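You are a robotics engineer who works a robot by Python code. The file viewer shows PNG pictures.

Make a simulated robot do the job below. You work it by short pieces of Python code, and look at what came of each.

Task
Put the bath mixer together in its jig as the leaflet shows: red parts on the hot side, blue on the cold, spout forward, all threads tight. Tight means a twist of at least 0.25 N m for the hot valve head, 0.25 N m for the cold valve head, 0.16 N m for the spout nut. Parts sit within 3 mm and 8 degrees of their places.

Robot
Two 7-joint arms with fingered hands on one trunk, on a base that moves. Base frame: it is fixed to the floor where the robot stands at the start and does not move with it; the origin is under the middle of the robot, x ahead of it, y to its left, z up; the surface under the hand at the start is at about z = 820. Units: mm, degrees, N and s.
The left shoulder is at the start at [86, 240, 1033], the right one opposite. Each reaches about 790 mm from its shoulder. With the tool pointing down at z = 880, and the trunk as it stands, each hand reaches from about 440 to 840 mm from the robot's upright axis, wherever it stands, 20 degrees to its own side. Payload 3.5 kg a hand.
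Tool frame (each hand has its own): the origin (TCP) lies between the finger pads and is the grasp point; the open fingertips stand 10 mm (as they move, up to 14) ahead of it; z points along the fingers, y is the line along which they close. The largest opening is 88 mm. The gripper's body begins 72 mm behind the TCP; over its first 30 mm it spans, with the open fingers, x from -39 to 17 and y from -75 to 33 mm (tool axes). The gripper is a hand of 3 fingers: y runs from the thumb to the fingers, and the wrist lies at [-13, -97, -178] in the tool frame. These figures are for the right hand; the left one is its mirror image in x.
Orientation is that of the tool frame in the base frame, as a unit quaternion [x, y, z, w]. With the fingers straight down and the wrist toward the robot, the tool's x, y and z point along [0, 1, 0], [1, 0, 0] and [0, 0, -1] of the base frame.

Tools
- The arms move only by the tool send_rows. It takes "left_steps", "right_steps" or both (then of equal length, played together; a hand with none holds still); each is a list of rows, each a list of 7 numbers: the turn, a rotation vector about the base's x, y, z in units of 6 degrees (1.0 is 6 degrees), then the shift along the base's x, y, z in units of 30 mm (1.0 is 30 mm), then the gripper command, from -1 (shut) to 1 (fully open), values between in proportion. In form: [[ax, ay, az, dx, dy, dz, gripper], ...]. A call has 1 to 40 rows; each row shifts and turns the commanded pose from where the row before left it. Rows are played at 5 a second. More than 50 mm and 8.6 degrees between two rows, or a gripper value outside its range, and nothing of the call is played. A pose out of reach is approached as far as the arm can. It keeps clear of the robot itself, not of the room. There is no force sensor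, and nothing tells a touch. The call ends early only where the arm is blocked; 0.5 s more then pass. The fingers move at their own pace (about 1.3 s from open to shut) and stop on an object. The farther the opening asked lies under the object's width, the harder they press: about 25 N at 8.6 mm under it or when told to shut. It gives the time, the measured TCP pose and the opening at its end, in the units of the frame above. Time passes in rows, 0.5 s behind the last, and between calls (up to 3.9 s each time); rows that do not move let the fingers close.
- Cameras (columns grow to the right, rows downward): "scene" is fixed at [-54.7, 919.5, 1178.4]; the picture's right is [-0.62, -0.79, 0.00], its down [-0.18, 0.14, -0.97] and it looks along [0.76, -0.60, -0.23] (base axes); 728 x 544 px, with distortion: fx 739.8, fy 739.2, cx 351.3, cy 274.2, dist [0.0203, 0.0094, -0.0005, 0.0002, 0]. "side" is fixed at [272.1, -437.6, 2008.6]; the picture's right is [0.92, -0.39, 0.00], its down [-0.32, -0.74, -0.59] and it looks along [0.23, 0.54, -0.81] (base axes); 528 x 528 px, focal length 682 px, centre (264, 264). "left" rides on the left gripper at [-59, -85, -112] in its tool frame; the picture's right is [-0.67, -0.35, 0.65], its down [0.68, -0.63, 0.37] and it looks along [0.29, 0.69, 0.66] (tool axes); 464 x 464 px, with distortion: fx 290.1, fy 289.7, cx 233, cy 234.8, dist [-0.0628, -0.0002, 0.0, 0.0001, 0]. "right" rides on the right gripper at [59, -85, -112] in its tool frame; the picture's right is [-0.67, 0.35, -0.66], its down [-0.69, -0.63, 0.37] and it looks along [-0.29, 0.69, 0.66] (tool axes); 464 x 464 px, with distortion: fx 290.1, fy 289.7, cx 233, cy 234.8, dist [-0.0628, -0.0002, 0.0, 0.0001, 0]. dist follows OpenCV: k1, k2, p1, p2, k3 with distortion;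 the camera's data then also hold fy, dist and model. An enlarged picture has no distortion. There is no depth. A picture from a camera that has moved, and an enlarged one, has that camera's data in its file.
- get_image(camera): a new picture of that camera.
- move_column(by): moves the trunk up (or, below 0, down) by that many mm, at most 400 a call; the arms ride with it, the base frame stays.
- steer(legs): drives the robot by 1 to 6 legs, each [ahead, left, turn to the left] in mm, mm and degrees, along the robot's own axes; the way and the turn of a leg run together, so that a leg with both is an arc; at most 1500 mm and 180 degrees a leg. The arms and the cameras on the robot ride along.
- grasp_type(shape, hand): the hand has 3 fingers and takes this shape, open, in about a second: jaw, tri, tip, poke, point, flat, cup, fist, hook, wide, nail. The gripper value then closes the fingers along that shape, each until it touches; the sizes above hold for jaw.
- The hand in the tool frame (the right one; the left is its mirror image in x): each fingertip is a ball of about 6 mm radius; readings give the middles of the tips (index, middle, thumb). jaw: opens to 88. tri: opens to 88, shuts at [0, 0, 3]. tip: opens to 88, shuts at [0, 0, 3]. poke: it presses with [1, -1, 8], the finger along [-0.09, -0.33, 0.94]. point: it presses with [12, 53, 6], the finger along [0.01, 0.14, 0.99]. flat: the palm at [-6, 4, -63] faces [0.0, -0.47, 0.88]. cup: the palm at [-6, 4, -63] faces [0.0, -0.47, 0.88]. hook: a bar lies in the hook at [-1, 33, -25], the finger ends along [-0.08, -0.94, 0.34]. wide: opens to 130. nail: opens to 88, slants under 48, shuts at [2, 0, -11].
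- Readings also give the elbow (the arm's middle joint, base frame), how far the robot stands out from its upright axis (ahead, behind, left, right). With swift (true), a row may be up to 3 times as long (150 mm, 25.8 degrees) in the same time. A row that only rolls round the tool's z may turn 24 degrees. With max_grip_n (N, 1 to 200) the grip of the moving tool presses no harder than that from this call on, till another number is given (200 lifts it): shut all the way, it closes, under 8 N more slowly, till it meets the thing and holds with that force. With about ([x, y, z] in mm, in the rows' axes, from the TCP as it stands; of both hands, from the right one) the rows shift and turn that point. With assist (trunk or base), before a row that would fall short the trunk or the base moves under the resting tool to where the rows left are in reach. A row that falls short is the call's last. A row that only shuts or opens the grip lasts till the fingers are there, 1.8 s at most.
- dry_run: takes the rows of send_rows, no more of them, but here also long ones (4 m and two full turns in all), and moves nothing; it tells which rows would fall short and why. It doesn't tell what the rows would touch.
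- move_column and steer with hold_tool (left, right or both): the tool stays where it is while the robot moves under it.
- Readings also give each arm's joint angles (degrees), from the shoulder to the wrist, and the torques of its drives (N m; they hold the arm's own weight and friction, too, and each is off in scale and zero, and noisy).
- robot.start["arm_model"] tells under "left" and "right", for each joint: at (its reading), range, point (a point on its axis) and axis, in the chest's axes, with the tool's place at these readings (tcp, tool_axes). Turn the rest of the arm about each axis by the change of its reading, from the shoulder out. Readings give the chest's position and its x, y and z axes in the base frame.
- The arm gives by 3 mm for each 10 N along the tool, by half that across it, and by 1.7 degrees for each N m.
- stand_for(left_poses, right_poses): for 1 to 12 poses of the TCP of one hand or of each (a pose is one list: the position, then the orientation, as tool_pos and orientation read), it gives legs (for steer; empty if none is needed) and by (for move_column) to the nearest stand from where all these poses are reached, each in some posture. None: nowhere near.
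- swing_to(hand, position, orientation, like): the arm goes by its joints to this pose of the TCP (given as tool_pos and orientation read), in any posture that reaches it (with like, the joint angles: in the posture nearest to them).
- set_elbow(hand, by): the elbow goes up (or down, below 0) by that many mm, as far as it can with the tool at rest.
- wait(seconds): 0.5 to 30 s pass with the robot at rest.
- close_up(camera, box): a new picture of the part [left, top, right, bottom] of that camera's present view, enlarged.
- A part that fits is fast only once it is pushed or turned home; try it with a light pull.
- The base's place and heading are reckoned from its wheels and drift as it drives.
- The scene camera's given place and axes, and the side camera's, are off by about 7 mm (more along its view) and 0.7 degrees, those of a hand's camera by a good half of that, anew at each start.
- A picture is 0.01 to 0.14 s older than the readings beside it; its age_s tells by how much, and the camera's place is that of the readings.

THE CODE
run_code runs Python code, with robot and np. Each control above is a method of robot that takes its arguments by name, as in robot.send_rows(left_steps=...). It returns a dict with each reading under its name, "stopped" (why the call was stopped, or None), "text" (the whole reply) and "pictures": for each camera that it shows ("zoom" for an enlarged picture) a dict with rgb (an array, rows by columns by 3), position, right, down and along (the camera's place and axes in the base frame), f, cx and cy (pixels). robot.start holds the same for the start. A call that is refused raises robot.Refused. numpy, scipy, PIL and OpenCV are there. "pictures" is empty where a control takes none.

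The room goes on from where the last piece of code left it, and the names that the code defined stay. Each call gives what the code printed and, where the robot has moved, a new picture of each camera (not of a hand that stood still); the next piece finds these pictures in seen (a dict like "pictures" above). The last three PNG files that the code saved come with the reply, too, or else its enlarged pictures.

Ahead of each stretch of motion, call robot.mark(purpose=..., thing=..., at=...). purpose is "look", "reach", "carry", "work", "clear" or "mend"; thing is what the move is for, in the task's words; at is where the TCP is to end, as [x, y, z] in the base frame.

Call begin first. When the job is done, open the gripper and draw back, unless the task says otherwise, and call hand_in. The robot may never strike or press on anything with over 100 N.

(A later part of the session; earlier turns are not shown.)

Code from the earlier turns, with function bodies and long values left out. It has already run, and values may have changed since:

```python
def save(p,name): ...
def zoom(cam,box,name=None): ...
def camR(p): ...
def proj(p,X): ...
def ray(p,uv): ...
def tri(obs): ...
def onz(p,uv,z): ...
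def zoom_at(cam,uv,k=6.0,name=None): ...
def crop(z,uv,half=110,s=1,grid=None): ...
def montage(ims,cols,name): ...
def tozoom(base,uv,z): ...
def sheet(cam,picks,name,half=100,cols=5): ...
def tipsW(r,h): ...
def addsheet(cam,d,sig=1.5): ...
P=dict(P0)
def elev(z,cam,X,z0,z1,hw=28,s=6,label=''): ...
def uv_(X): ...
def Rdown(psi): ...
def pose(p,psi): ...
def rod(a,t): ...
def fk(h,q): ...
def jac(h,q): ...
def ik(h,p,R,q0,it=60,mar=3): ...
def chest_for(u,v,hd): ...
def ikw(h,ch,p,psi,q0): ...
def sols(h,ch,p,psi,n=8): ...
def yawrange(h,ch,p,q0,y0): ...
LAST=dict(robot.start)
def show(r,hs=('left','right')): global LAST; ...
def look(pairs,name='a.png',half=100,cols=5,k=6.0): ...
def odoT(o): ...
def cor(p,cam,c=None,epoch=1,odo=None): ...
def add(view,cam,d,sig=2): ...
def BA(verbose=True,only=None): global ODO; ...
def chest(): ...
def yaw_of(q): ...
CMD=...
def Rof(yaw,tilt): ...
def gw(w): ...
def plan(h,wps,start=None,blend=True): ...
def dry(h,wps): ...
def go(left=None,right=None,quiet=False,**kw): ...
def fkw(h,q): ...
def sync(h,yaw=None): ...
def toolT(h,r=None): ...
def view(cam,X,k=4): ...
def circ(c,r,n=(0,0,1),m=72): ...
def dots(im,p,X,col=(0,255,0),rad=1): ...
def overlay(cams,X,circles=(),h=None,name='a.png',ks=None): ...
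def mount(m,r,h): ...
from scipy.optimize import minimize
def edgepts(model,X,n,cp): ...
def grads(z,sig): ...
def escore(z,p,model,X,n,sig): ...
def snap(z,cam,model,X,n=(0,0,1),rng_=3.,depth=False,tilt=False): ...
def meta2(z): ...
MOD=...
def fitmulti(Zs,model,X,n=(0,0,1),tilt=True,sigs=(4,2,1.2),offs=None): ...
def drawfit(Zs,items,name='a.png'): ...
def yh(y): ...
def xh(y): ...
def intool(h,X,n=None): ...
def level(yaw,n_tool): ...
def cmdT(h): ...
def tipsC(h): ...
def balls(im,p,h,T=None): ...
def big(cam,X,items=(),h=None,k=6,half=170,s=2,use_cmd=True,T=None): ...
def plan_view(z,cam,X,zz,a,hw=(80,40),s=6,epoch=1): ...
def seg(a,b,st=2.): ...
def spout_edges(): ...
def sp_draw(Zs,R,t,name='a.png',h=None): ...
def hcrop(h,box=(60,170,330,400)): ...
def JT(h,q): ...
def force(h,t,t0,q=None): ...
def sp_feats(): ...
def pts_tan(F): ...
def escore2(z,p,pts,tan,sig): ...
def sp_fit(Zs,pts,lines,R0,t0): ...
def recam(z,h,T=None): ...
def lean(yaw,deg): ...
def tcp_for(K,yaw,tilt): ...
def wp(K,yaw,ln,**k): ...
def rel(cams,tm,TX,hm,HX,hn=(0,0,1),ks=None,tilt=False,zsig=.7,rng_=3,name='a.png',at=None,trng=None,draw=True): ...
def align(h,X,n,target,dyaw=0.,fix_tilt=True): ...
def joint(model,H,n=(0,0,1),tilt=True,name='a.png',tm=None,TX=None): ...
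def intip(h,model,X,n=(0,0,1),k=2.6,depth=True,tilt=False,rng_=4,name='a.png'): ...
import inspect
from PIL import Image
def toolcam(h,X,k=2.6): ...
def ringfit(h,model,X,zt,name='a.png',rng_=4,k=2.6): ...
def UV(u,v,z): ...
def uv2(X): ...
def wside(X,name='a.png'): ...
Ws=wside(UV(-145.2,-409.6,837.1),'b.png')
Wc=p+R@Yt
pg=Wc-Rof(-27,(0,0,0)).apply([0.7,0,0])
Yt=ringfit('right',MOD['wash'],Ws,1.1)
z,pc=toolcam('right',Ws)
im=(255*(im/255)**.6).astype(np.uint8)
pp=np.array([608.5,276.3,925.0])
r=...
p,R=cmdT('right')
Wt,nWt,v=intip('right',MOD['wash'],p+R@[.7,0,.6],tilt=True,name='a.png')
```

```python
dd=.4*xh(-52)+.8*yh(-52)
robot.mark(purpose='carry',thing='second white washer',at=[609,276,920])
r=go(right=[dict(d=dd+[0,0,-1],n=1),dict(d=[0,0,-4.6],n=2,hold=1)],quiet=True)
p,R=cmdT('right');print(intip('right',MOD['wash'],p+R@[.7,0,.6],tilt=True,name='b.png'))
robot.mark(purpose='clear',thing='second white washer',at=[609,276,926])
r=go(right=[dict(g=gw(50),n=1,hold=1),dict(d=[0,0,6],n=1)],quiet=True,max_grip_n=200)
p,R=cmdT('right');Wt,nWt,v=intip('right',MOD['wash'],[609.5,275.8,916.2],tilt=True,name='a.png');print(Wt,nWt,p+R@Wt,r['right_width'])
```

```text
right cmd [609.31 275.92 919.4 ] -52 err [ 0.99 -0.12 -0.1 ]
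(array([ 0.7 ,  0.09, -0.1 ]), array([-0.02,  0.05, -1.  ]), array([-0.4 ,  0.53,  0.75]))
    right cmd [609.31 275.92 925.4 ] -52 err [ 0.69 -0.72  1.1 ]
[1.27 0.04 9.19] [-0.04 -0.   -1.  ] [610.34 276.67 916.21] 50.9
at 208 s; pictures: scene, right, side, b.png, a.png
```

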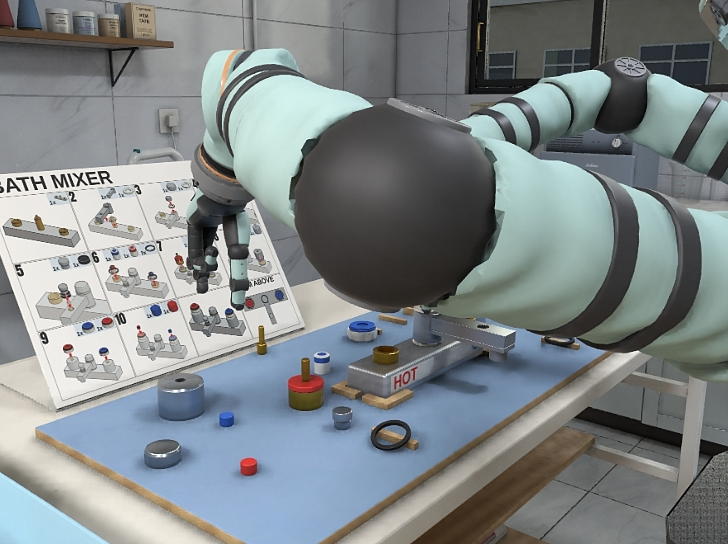

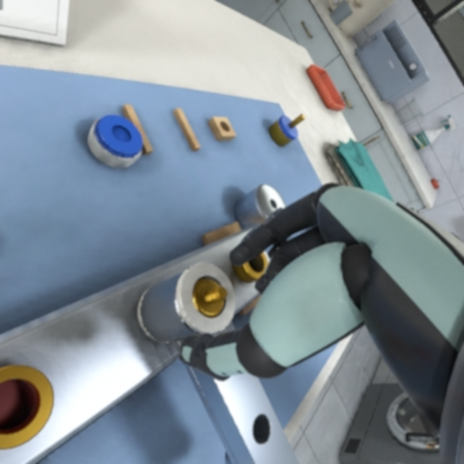

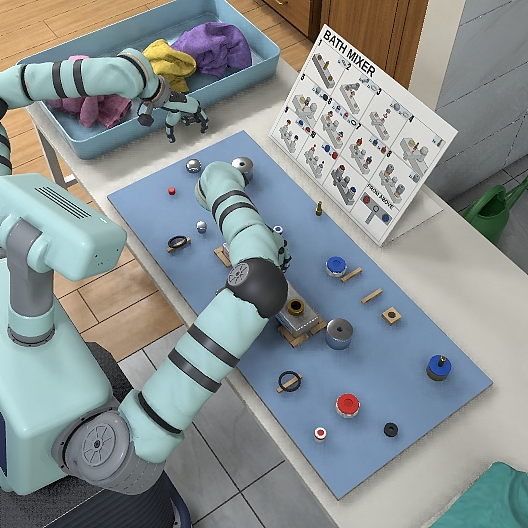

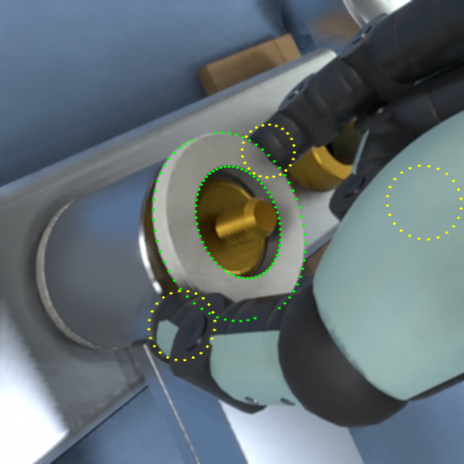

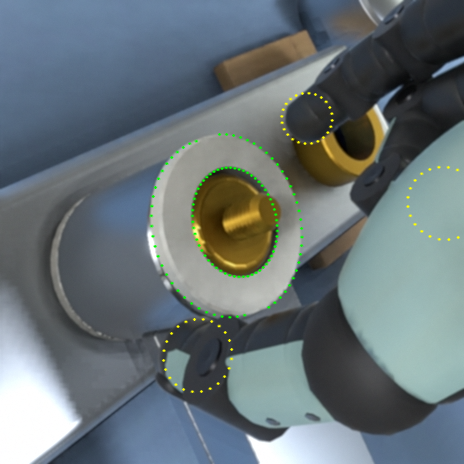

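```python
ch=chest();print(robot.start['arm_model']['left']['range'])
qL=np.array(LAST['left_joint angles']);qR=np.array(LAST['right_joint angles'])
mir=np.array(qR)
for nm,X in(('nut',[584,656.8,843]),('post',[609.5,275.8,928]),('hot',[590.7,363.7,895])):
    print(nm,'A',yawrange('left',ch,X,qL,0))
    for y0 in(90,150,210):
        seen_=[]
        for q in sols('left',ch,X,y0,10):
            if all(np.abs(q-s).max()>60 for s in seen_): seen_.append(q);print('   ',y0,yawrange('left',ch,X,q,y0))
z=robot.close_up(camera='scene',box=[0,170,310,400]);Image.fromarray(z['pictures']['zoom']['rgb']).save('a.png')
z=robot.close_up(camera='side',box=[265,20,465,250]);Image.fromarray(z['pictures']['zoom']['rgb']).save('b.png')
```

```text
[[-66.0, 170.0], [-23.0, 147.0], [-147.0, 147.0], [2.0, 144.0], [-164.0, 164.0], [-164.0, 164.0], [-172.0, 172.0]]
nut A ([-100, 120], array([ 84.,  91., -77.,  98.,  98., -47.,  33.]))
    90 ([0, 180], array([ 100.,   71.,  -90.,   91., -151.,  115.,  -98.]))
    90 ([80, 180], array([ 110.,  -16.,  105.,   91.,   60.,   68., -169.]))
    90 ([-100, 90], array([  70.,   61.,  -40.,   90.,  104., -152.,  169.]))
    150 ([-100, 160], array([  90.,    5.,   63.,   53.,  -21., -155.,  163.]))
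    150 ([80, 180], array([  99.,    2.,   86.,   53.,   24.,  132., -131.]))
    150 ([-110, 160], array([ 121.,   13.,  144.,   52., -126., -103.,  148.]))
    150 ([110, 160], array([  97.,   54.,  -81.,   53.,  154., -161., -134.]))
post A ([-130, 80], array([114.,  46., -79., 107.,  94., -91., 106.]))
    90 ([-40, 150], array([ 129.,   20.,  -98.,   70., -132.,  138.,  -86.]))
    90 ([60, 90], array([ 134.,   19., -105.,   70.,  154., -129., -168.]))
    210 ([190, 320], array([115.,  22., -82.,  42., -97., 138.,  14.]))
hot A ([-120, 90], array([106.,  61., -79., 117.,  87., -84.,  99.]))
    90 ([-120, 90], array([ 148.,   22., -136.,   88.,  151.,  -90.,  167.]))
    150 ([150, 300], array([138., -20., 144.,  59.,  -8., 133., -96.]))
    150 ([-30, 330], array([ 117.,   29.,  -94.,   60., -134.,  161.,  -60.]))
    210 ([-30, 320], array([ 120.,   37., -109.,   59.,  -68.,  119.,   14.]))
    210 ([150, 300], array([134.,  -9., 144.,  58.,   3., 150., -57.]))
at 208 s; pictures: a.png, b.png
```

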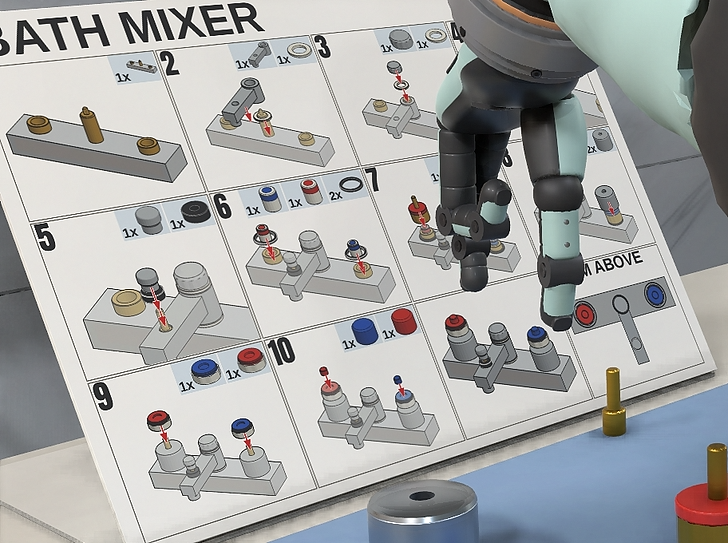

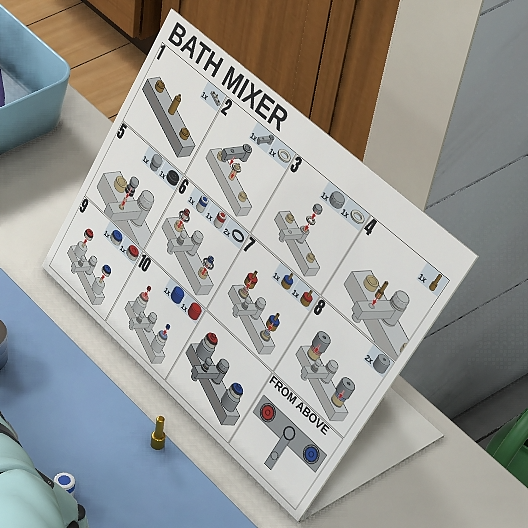

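```python
robot.mark(purpose='reach',thing='spout nut',at=[584,657,868])
r=robot.grasp_type(shape='tri',hand='left');CMD['left']['g']=1
YN=65
r=go(left=[dict(p=[583,655,895],yaw=YN,g=gw(54),n=9,via=1),dict(p=[584,656.8,866],n=2)],
     right=[dict(d=[0,0,30],n=1,via=1),dict(p=[650,60,970],via=1),dict(p=[680,-85,930],yaw=-60,n=4)],quiet=True)
print(r['left_fingertips'],r['left_width'],r['left_joint angles'])
MOD['nut']=[('c',0,15.6,'all'),('s',-3.5,-13.5,18),('c',-14.5,18,'near')]
print(intip('left',MOD['nut'],P['nut']))
z=view('scene',P['nut'],6);Image.fromarray(z['rgb']).save('b.png')
```

```text
left cmd [584.  656.8 866. ] 65 err [-0.8 -1.3 -1.2]
    right cmd [680. -85. 930.] -60 err [-0.6 -2.2 -0.7]
[[-7.2, 32.7, 3.0], [7.6, 33.5, 2.9], [0.2, -33.0, 2.6]] 54.2 [98.4, 80.4, -84.5, 101.4, 92.5, -100.5, 131.4]
(array([-1.21,  1.5 , 17.51]), array([ 0.,  0., -1.]), array([0.34, 0.51, 0.79]))
at 212 s; pictures: scene, right, left, side, a.png, b.png
```

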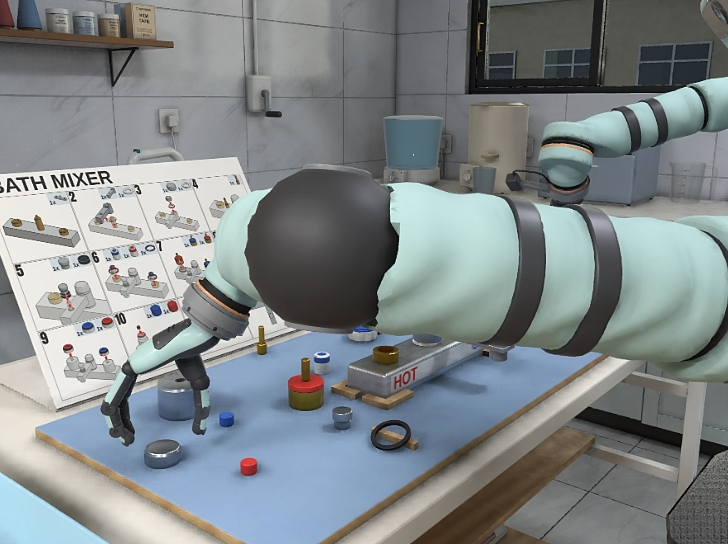

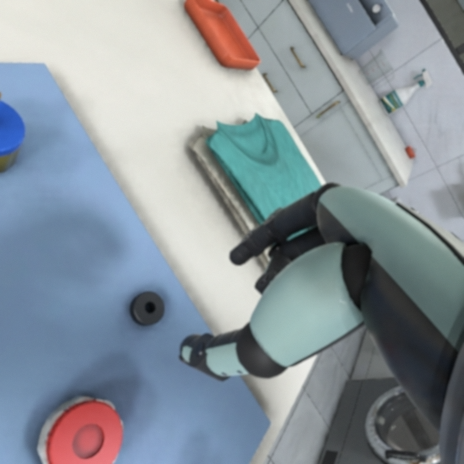

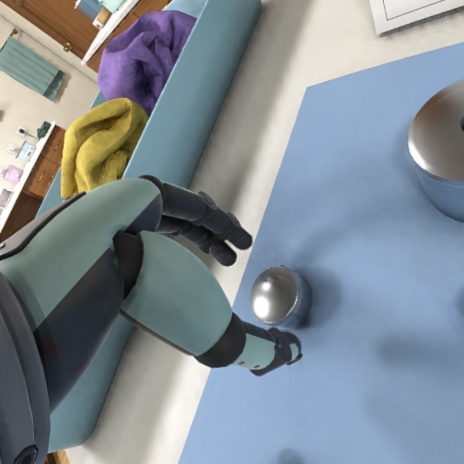

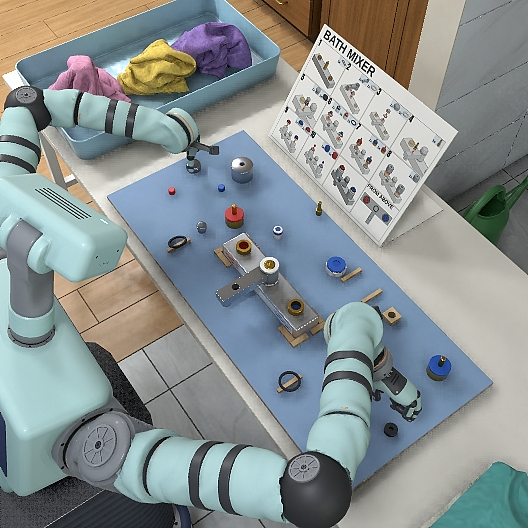

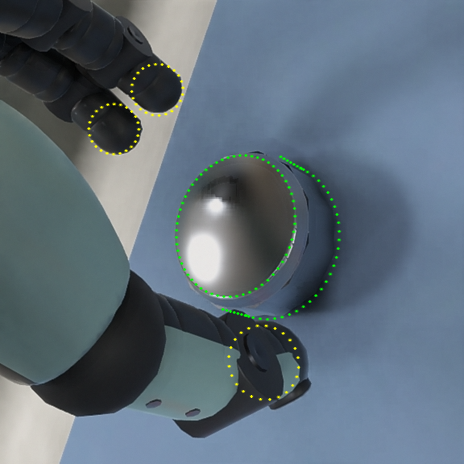

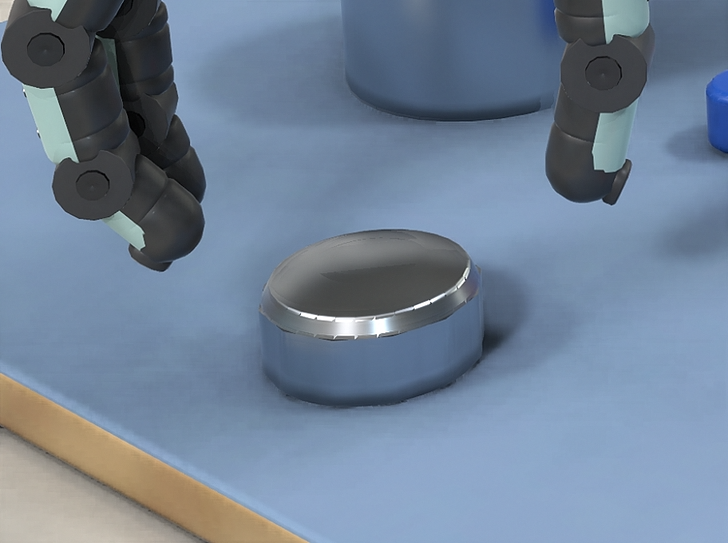

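```python
def tomove(h,vt): return Rof(CMD[h]['yaw'],CMD[h]['tilt']).apply(vt)
pg=CMD['left']['p']+tomove('left',[-1.2,.9,0]);pg[2]=844.3
robot.mark(purpose='reach',thing='spout nut',at=pg.round().tolist())
r=go(left=[dict(p=pg,g=gw(44),n=3),dict(g=-1,n=1,hold=2)],quiet=True,max_grip_n=14)
print(r['time_s'],r['left_fingertips'],r['left_width']);tq0=np.array(r['left_joint torques'])
robot.mark(purpose='carry',thing='spout nut',at=[609,276,945])
r=go(left=[dict(d=[0,0,16],n=2)],quiet=True)
print(r['time_s'],r['left_fingertips'],r['left_width'])
p,R=cmdT('left');print(intip('left',MOD['nut'],p+R@[0,.6,-4],tilt=True))
z=view('scene',P['nut']+[0,0,16],6);Image.fromarray(z['rgb']).save('b.png')
```

```text
left cmd [585.47 657.11 844.3 ] 65 err [-0.37 -1.11  0.5 ]
214.9 [[-8.1, 18.6, 3.0], [7.3, 20.9, 3.0], [-1.1, -18.5, 2.0]] 28.0
    left cmd [585.47 657.11 860.3 ] 65 err [-0.87 -1.11  2.1 ]
216.1 [[-8.1, 18.6, 3.0], [7.3, 20.9, 3.0], [-1.1, -18.5, 2.0]] 27.4
(array([1.07, 4.42, 2.5 ]), array([-0.07, -0.09, -0.99]), array([0.37, 0.56, 0.74]))
at 216 s; pictures: scene, left, side, a.png, b.png
```

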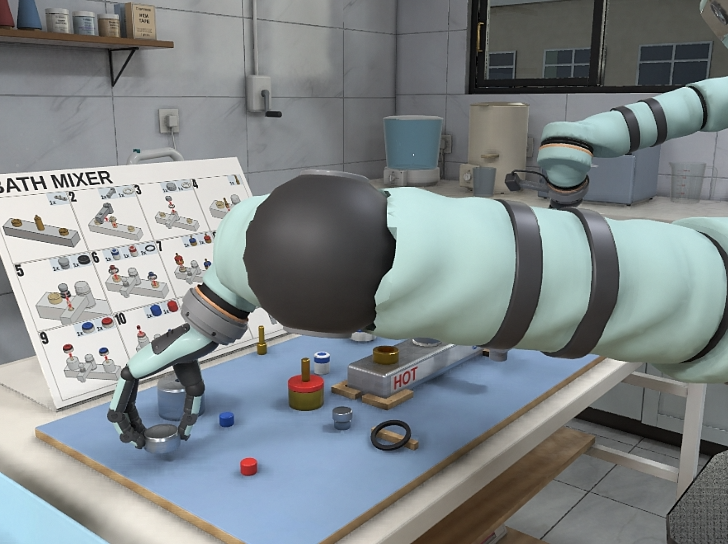

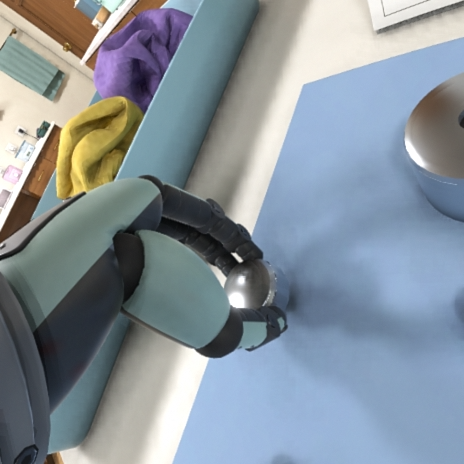

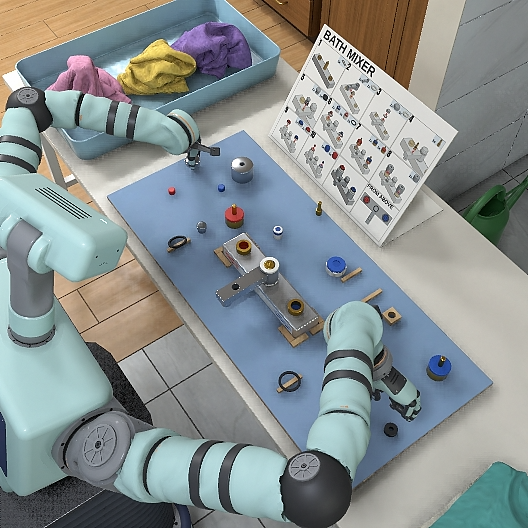

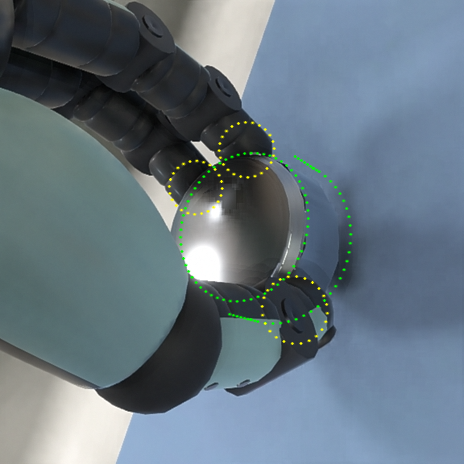

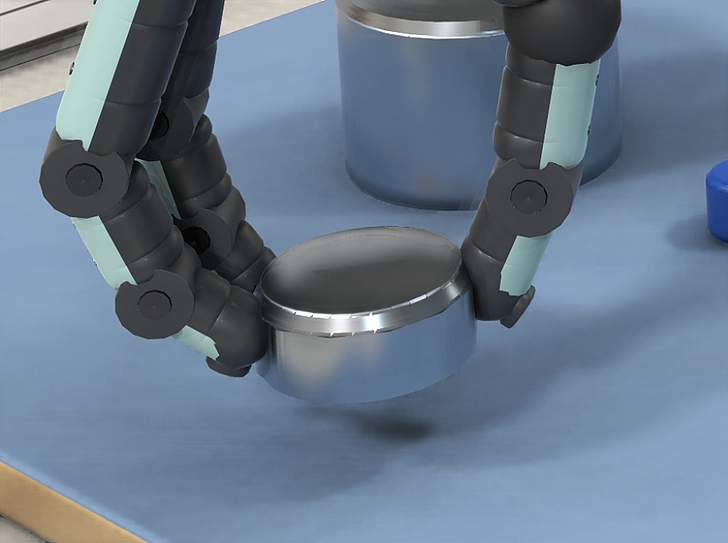

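```python
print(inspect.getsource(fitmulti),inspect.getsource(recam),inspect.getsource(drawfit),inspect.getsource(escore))
MOD['nut']=[('c',0,15.9,'all'),('c',-2.6,18,'near'),('s',-3.5,-13.5,18),('c',-14.5,18,'near')]
Xg=p+R@[-.5,1,-4]
Zs={'left':recam(view('left',Xg,3),'left'),'scene':view('scene',Xg,6)}
H,nH=fitmulti(Zs,MOD['nut'],Xg,sigs=(4,2,1.2));print(H,nH,R.T@(H-p),R.T@nH);drawfit(Zs,[(MOD['nut'],H,nH)])
```

```text
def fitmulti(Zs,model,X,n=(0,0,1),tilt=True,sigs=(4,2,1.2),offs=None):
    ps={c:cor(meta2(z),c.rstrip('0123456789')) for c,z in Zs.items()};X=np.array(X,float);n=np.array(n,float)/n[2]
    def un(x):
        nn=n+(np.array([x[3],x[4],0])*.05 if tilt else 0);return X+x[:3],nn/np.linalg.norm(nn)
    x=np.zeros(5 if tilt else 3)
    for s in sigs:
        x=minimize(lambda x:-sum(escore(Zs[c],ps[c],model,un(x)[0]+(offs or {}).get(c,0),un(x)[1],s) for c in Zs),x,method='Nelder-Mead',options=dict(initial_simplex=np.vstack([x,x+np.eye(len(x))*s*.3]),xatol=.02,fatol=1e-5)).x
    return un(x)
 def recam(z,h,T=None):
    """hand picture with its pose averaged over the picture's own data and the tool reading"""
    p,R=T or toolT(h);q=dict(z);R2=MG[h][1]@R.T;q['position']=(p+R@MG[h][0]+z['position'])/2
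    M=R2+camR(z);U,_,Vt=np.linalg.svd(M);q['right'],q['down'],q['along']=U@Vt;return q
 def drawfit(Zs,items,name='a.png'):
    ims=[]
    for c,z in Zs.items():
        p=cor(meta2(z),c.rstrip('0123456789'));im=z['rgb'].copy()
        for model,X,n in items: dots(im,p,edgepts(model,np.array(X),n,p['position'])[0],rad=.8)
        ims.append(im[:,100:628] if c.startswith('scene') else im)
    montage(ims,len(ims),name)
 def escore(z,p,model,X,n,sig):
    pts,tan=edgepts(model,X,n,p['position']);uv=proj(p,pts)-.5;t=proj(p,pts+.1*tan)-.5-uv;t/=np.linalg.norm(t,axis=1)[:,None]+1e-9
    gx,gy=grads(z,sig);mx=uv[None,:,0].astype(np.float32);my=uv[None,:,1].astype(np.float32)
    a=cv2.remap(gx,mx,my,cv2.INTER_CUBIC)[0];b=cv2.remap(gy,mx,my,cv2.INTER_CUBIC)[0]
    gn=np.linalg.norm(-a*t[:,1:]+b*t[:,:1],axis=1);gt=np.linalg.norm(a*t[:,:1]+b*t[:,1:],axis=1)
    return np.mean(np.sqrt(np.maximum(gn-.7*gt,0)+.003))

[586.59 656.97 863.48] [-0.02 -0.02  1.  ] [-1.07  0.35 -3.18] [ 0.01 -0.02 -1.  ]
at 216 s; pictures: a.png
```

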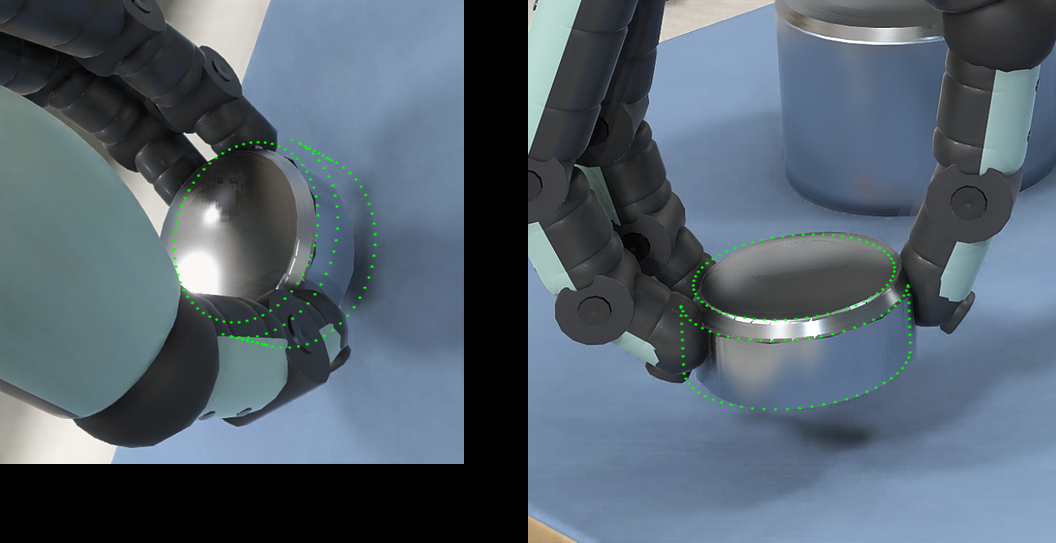

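```python
def fitdims(Zs,mk,d0,X,n=(0,0,1),tilt=True,sigs=(3,2,1.2),free_off=True):
    """fit pose + dimensions; each further camera gets its own 2D offset if free_off"""
    ps={c:cor(meta2(z),c.rstrip('0123456789')) for c,z in Zs.items()};X=np.array(X,float);cs=list(Zs);nd=len(d0)
    def un(x):
        nn=np.array(n,float)+(np.array([x[3],x[4],0])*.05 if tilt else 0);return X+x[:3],nn/np.linalg.norm(nn),np.array(d0)+x[5:5+nd]*.5
    x=np.zeros(5+nd)
    for s in sigs:
        def cost(x):
            Y,nn,d=un(x);m=mk(*d);return -sum(escore(Zs[c],ps[c],m,Y,nn,s) for c in cs)
        x=minimize(cost,x,method='Nelder-Mead',options=dict(initial_simplex=np.vstack([x,x+np.eye(len(x))*s*.25]),xatol=.02,fatol=1e-5,maxfev=3000)).x
    return un(x)
mknut=lambda rt,r_,hc,h_:[('c',0,rt,'all'),('c',-hc,r_,'near'),('s',-hc-1,-h_+1,r_),('c',-h_,r_,'near')]
H,nH,d=fitdims(Zs,mknut,[14.8,16.8,2.3,14.2],p+R@[-.3,.5,-4]);print(H,nH,d,R.T@(H-p),R.T@nH)
MOD['nut']=mknut(*d);drawfit(Zs,[(MOD['nut'],H,nH)])
```

```text
[585.01 657.71 864.2 ] [-0.05  0.03  1.  ] [14.5  16.08  2.56 14.95] [ 0.67  0.35 -3.9 ] [ 0.06  0.   -1.  ]
at 216 s; pictures: a.png
```

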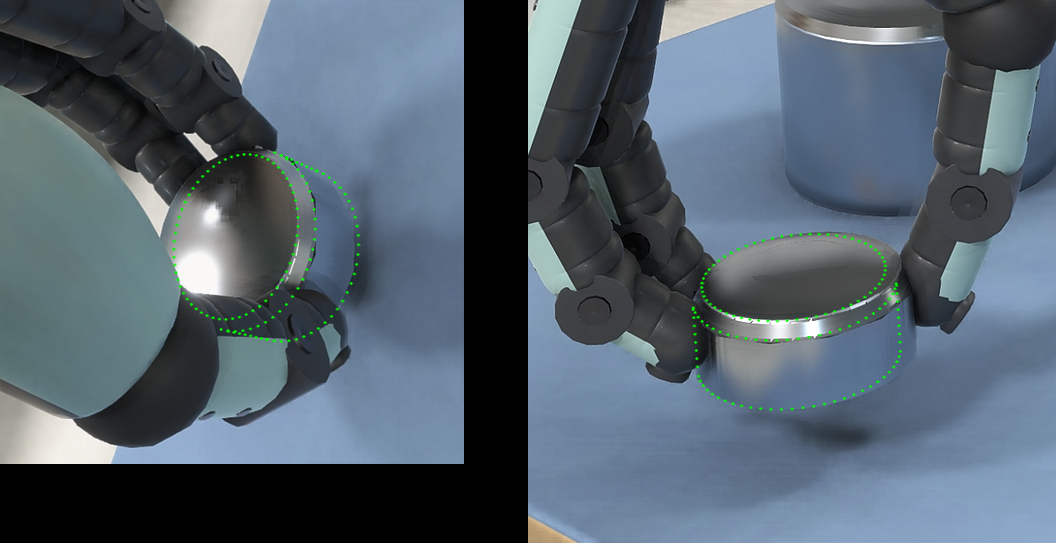

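```python
MOD['nut']=mknut(15,17,2.4,14.5)
robot.mark(purpose='carry',thing='spout nut',at=[609,276,944])
pp=np.array([609.5,275.8,943.6])-tomove('left',[0.2,.6,0])
r=go(left=[dict(d=[0,-10,50],v=28,via=1),dict(p=[600,480,962],v=40,via=1),dict(p=pp+[0,12,16],v=40,via=1),dict(p=pp,n=2)],quiet=True)
print(r['time_s'],r['left_fingertips'],r['left_width'],r['left_joint angles'])
p,R=cmdT('left');Xg=p+R@[0.2,.6,-3.9]
ims=[view(c,Xg-[0,0,18],k)['rgb'] for c,k in(('left',2.4),('scene',6),('side',6))];ims[1]=ims[1][:,100:628];montage(ims,3,'a.png')
```

```text
left cmd [609.43 275.17 943.6 ] 65 err [1.57 0.63 1.  ]
219.8 [[-8.1, 18.6, 3.0], [7.3, 20.9, 3.0], [-1.1, -18.5, 2.0]] 27.5 [139.0, 26.2, -106.1, 84.3, 135.9, -112.5, 167.2]
at 220 s; pictures: scene, left, side, a.png
```

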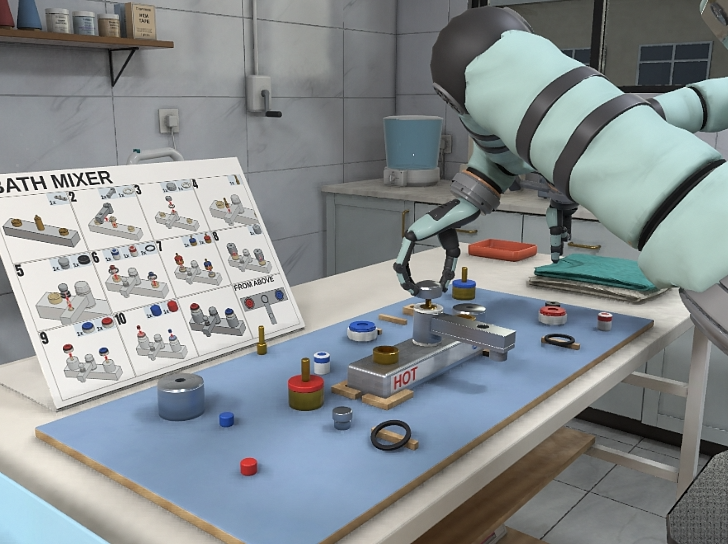

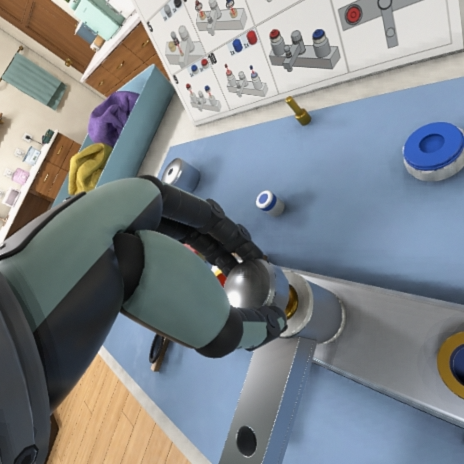

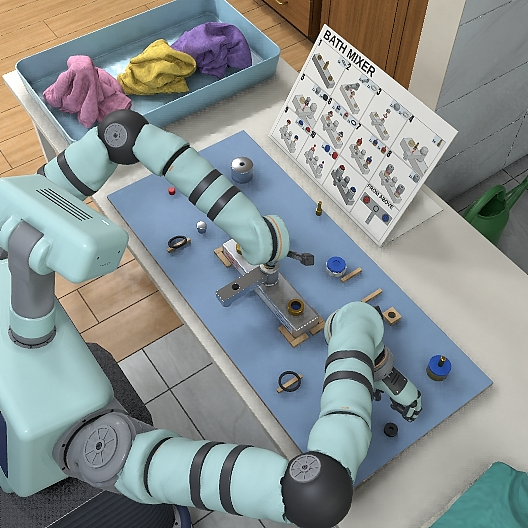

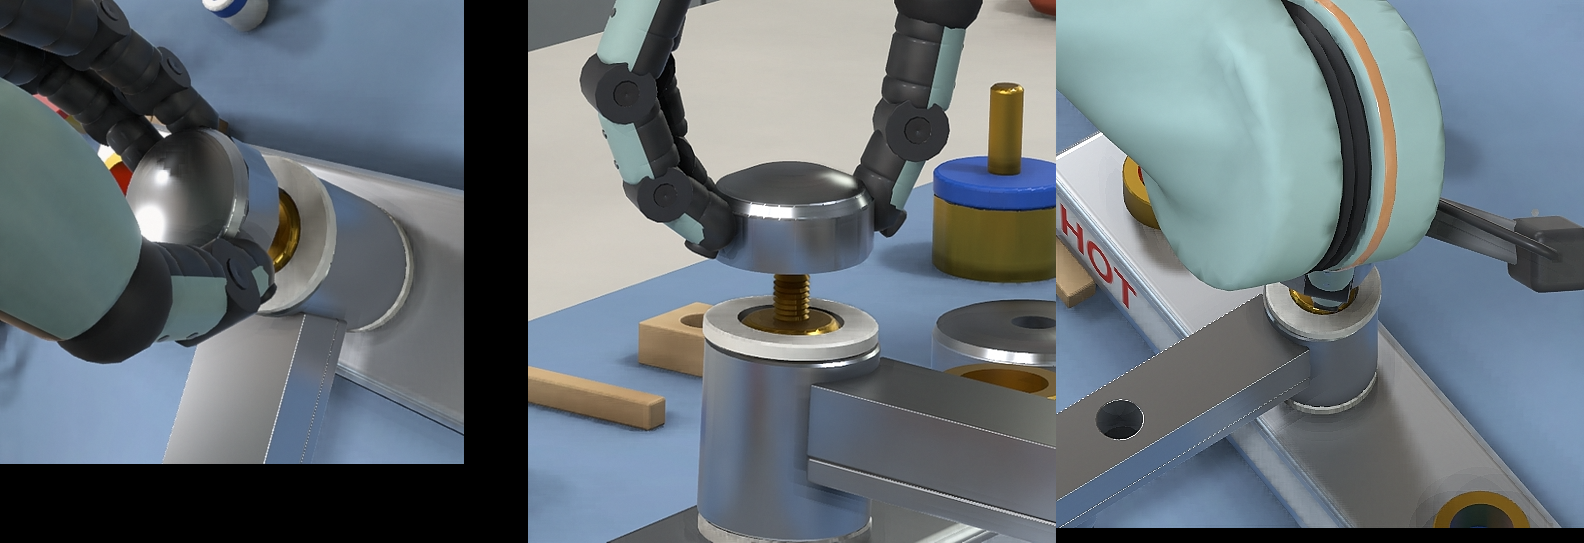

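```python
MOD['washhub']=[('c',0,19,'near'),('c',0,11.5,'near'),('c',-3.4,19,'near'),('s',-7,-40,19),('c',-43.4,19,'near')]
Wtop=np.array([609.5,275.8,916.2])
H=rel(['left','scene'],MOD['washhub'],Wtop,MOD['nut'],Xg,zsig=1.0,rng_=2.5)
print(rel.out['scene'][2]-rel.out['scene'][4])
H2,n2=joint(MOD['nut'],H,name='b.png',tm=MOD['washhub']);print(H2-Wtop,n2)
```

```text
left target off [1.03 0.67 0.34] held d [0.34 0.89 0.75] at guess z -> [0.23 1.56 0.  ] tilt [0. 0.]
scene target off [ 0.19 -0.38  1.43] held d [ 0.67  1.25 -1.61] at guess z -> [-3.99  5.82  0.  ] tilt [0. 0.]
held at [609.43 278.15 946.42] held-target [-0.07  2.35 30.22] res [-1.1 -0.   0.2 -0.7  0.4 -0.9 -0.7]
[610.17 277.05 945.89]
[ 0.14  1.87 30.12] [-0.03  0.03  1.  ]
at 220 s; pictures: a.png, b.png
```

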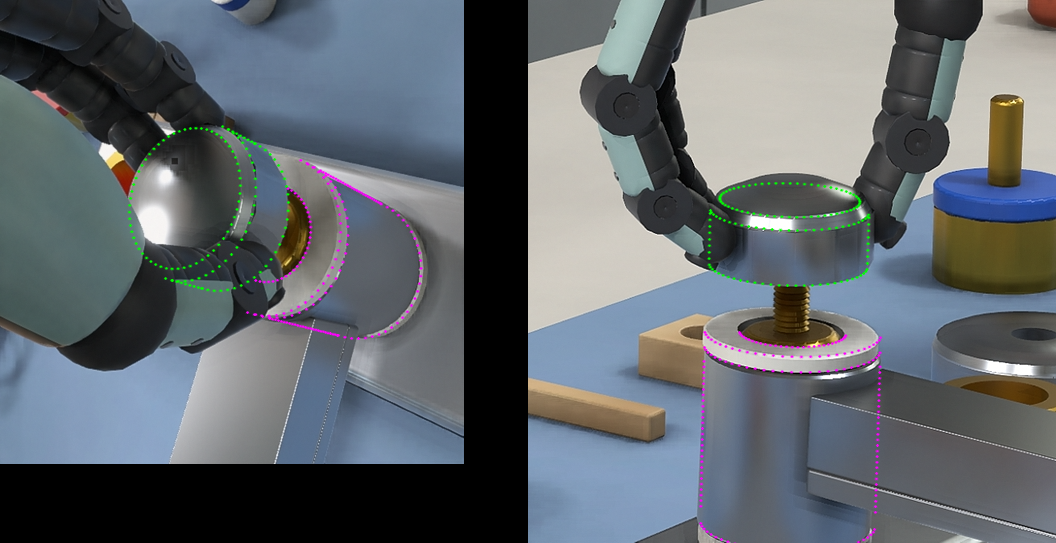

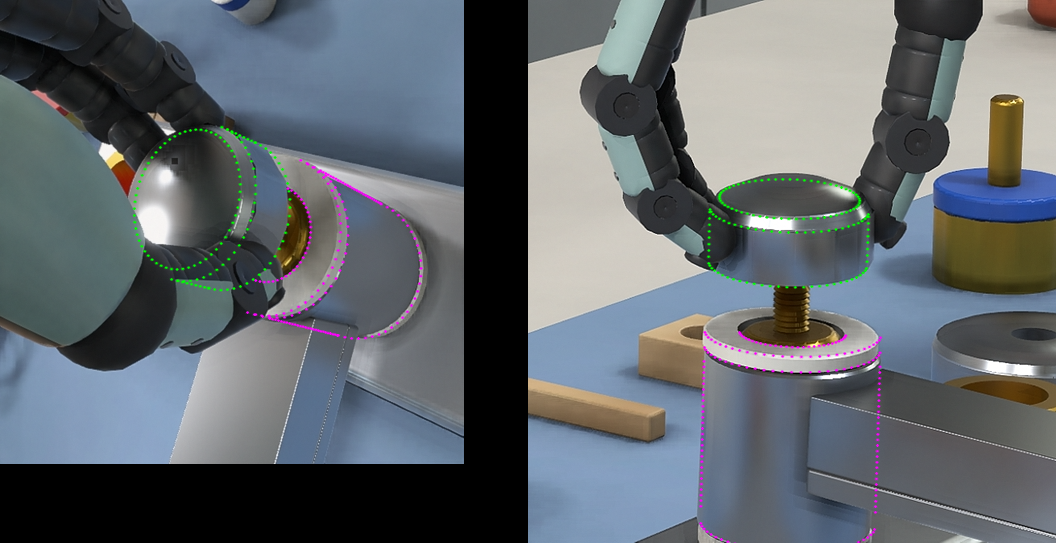

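```python
mknut=lambda rt,r_,hc,h_:[('c',0,rt,'near'),('c',-hc,r_,'near'),('s',-hc-1,-h_+1,r_),('c',-h_,r_,'near')]
MOD['nut']=mknut(15.3,17.3,2.4,14.5)
robot.mark(purpose='work',thing='spout nut',at=[609,274,937])
r=go(left=[dict(d=[0,-1.8,-1.5],n=1)],quiet=True);free=np.array(r['left_joint torques'])
for i in range(3):
    r=go(left=[dict(d=[0,0,-2.5],n=1)],quiet=True);F=force('left',r['left_joint torques'],free);print(F,r['left_fingertips'])
    if F[2]<-3: break
p,R=cmdT('left');Xg=np.array([609.5,275.8,946.3+CMD['left']['p'][2]-943.6])
H=rel(['left','scene'],MOD['washhub'],Wtop,MOD['nut'],Xg,zsig=2.0,rng_=2.5)
```

```text
left cmd [609.43 273.37 942.1 ] 65 err [1.07 1.03 0.4 ]
    left cmd [609.43 273.37 939.6 ] 65 err [1.97 0.33 0.5 ]
[ 0.5   0.12 -0.75] [[-8.1, 18.6, 3.0], [7.3, 20.9, 3.0], [-1.1, -18.5, 2.0]]
    left cmd [609.43 273.37 937.1 ] 65 err [1.37 0.63 0.1 ]
[ 0.4   0.28 -1.04] [[-8.1, 18.6, 3.0], [7.3, 20.9, 3.0], [-1.1, -18.5, 2.0]]
    left cmd [609.43 273.37 934.6 ] 65 err [ 1.67  1.03 -0.3 ]
[-0.9  -1.18 -0.08] [[-8.1, 18.6, 3.0], [7.3, 20.9, 3.0], [-1.1, -18.5, 2.0]]
left target off [ 1.33 -0.02 -0.19] held d [-0.02  0.71  0.65] at guess z -> [-0.12  1.29  0.  ] tilt [0. 0.]
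scene target off [ 0.12 -0.12  0.6 ] held d [0.52 0.13 1.09] at guess z -> [ 3.52 -2.81  0.  ] tilt [0. 0.]
held at [609.61 276.17 938.43] held-target [ 0.11  0.37 22.23] res [ 0.6  0.   0.   0.3 -0.2  0.4  0.3]
at 222 s; pictures: scene, left, side, a.png
```

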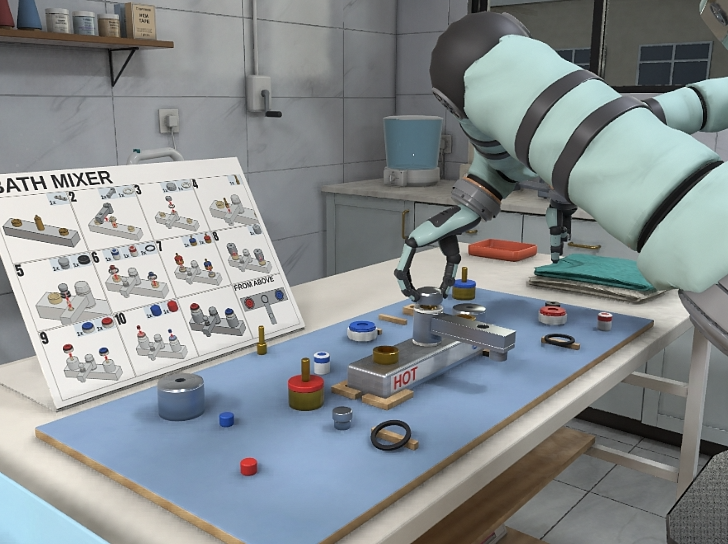

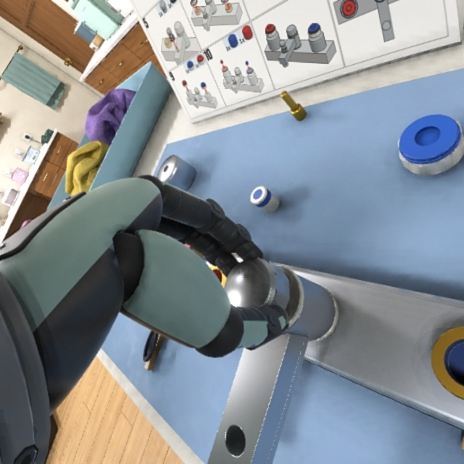

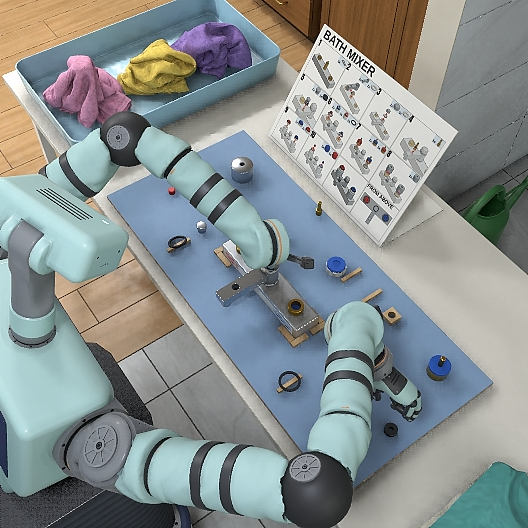

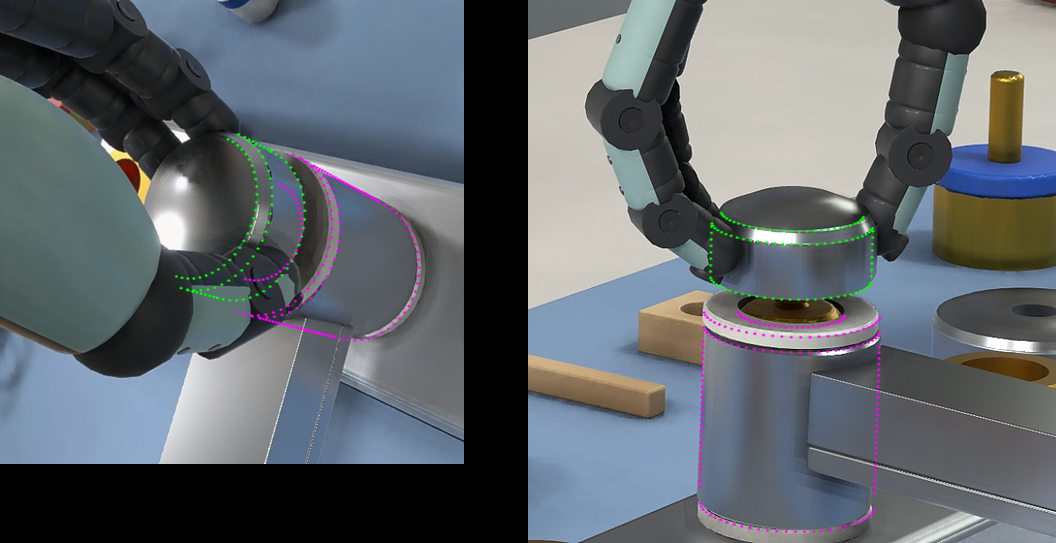

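```python
for i in range(4):
    r=go(left=[dict(d=[0,0,-1.8],n=1)],quiet=True);F=force('left',r['left_joint torques'],free);print(F,r['left_fingertips'])
    if F[2]<-3: break
Xg=np.array([609.5,275.8,947+CMD['left']['p'][2]-943.6])
H=rel(['left','scene'],MOD['washhub'],Wtop,MOD['nut'],Xg,zsig=2.0,rng_=2.5)
```

```text
left cmd [609.43 273.37 932.8 ] 65 err [1.17 1.33 0.6 ]
[-3.79 -1.18 -1.26] [[-8.1, 18.6, 3.0], [7.3, 20.9, 3.0], [-3.1, -18.8, 1.6]]
    left cmd [609.43 273.37 931.  ] 65 err [0.97 1.23 2.  ]
[-8.91 -1.58 -3.37] [[-7.0, 19.2, 2.8], [7.3, 20.9, 3.0], [-3.1, -18.8, 1.6]]
left target off [ 0.03 -0.25 -0.2 ] held d [0.12 1.05 0.92] at guess z -> [-0.01  1.87 -0.  ] tilt [0. 0.]
scene target off [ 0.19 -0.37  1.4 ] held d [0.83 0.22 1.66] at guess z -> [ 5.37 -4.23  0.  ] tilt [0. 0.]
held at [609.82 276.28 936.09] held-target [ 0.32  0.48 19.89] res [ 0.8  0.   0.   0.4 -0.3  0.6  0.4]
at 223 s; pictures: scene, side, a.png
```

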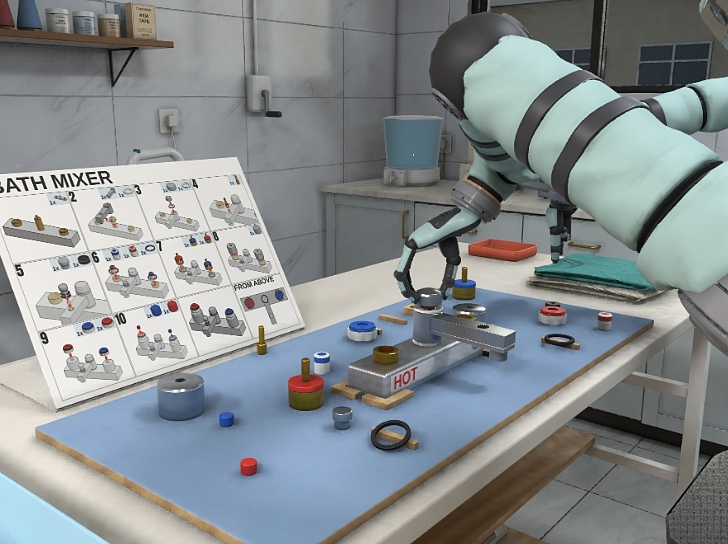

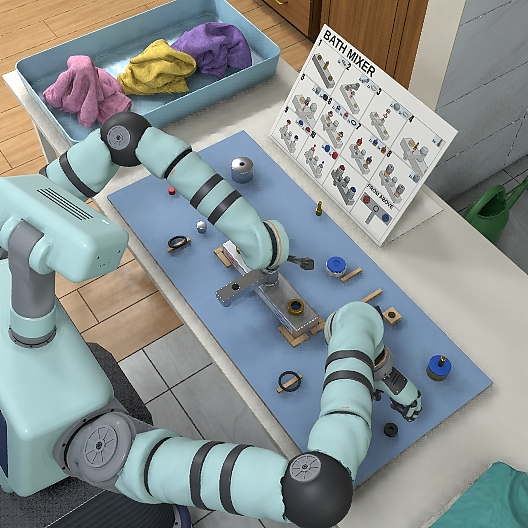

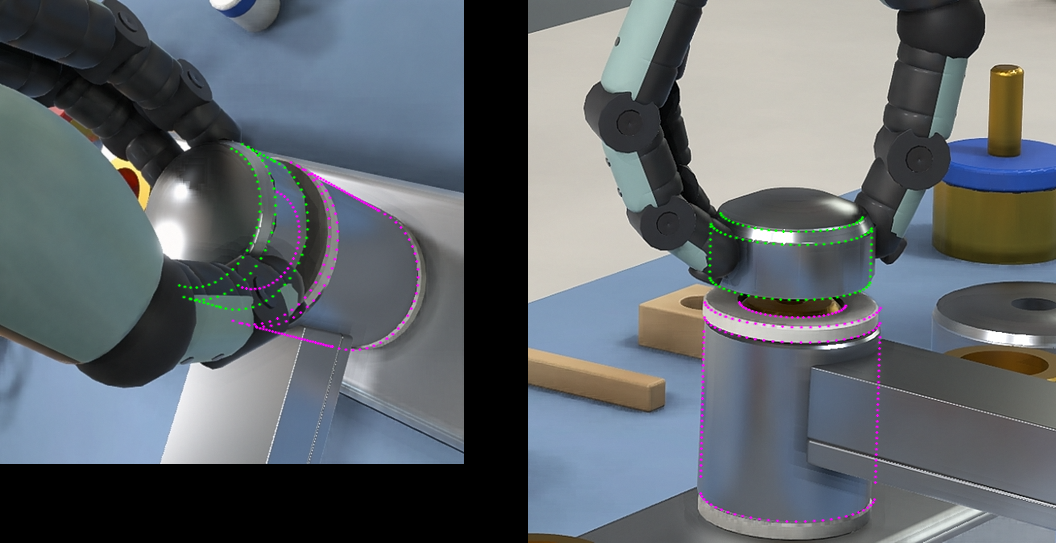

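```python
robot.mark(purpose='work',thing='spout nut',at=[610,274,931])
def nutz(name='a.png',zg=936.):
    z=view('scene',[609.5,275.8,925],6);pc=cor(meta2(z),'scene')
    T,_,_=snap(z,'scene',MOD['washhub'],Wtop,rng_=1.)
    Y,nn,(e1,e2,v)=snap(z,'scene',MOD['nut'],T+[0,0,zg-916.2],rng_=3)
    d=Y-T;d=d-v*(d[:2]@v[:2])/(v[:2]@v[:2])
    im=z['rgb'].copy();dots(im,pc,edgepts(MOD['nut'],Y,nn,pc['position'])[0],rad=.7);dots(im,pc,edgepts(MOD['washhub'],T,nn,pc['position'])[0],(255,0,255),.7)
    Image.fromarray(im).save(name);return d.round(2)
print(nutz('b.png'))
r=go(left=[dict(d=[1.2,0,0],n=1),dict(yaw=-20,w=12)],quiet=True)
print(r['left_fingertips'],r['left_width'],r['left_joint angles'],r['left_joint torques'],r['left_orientation'],yaw_of(r['left_orientation']))
print(nutz())
```

```text
[ 0.53  0.54 20.04]
    left cmd [610.63 273.37 931.  ] -20 err [-1.43  0.03  1.4 ]
[[-7.1, 16.5, 3.4], [7.1, 19.1, 2.8], [-1.2, -21.0, 1.4]] 27.3 [112.0, 50.4, -77.2, 107.1, 93.8, -76.0, 77.9] [14.74, 3.36, 4.56, -4.17, -1.76, -0.09, -0.03] [0.819, 0.574, 0.0, 0.001] -19.950199596244854
[ 0.18  0.18 19.79]
at 225 s; pictures: scene, left, side, b.png, a.png
```

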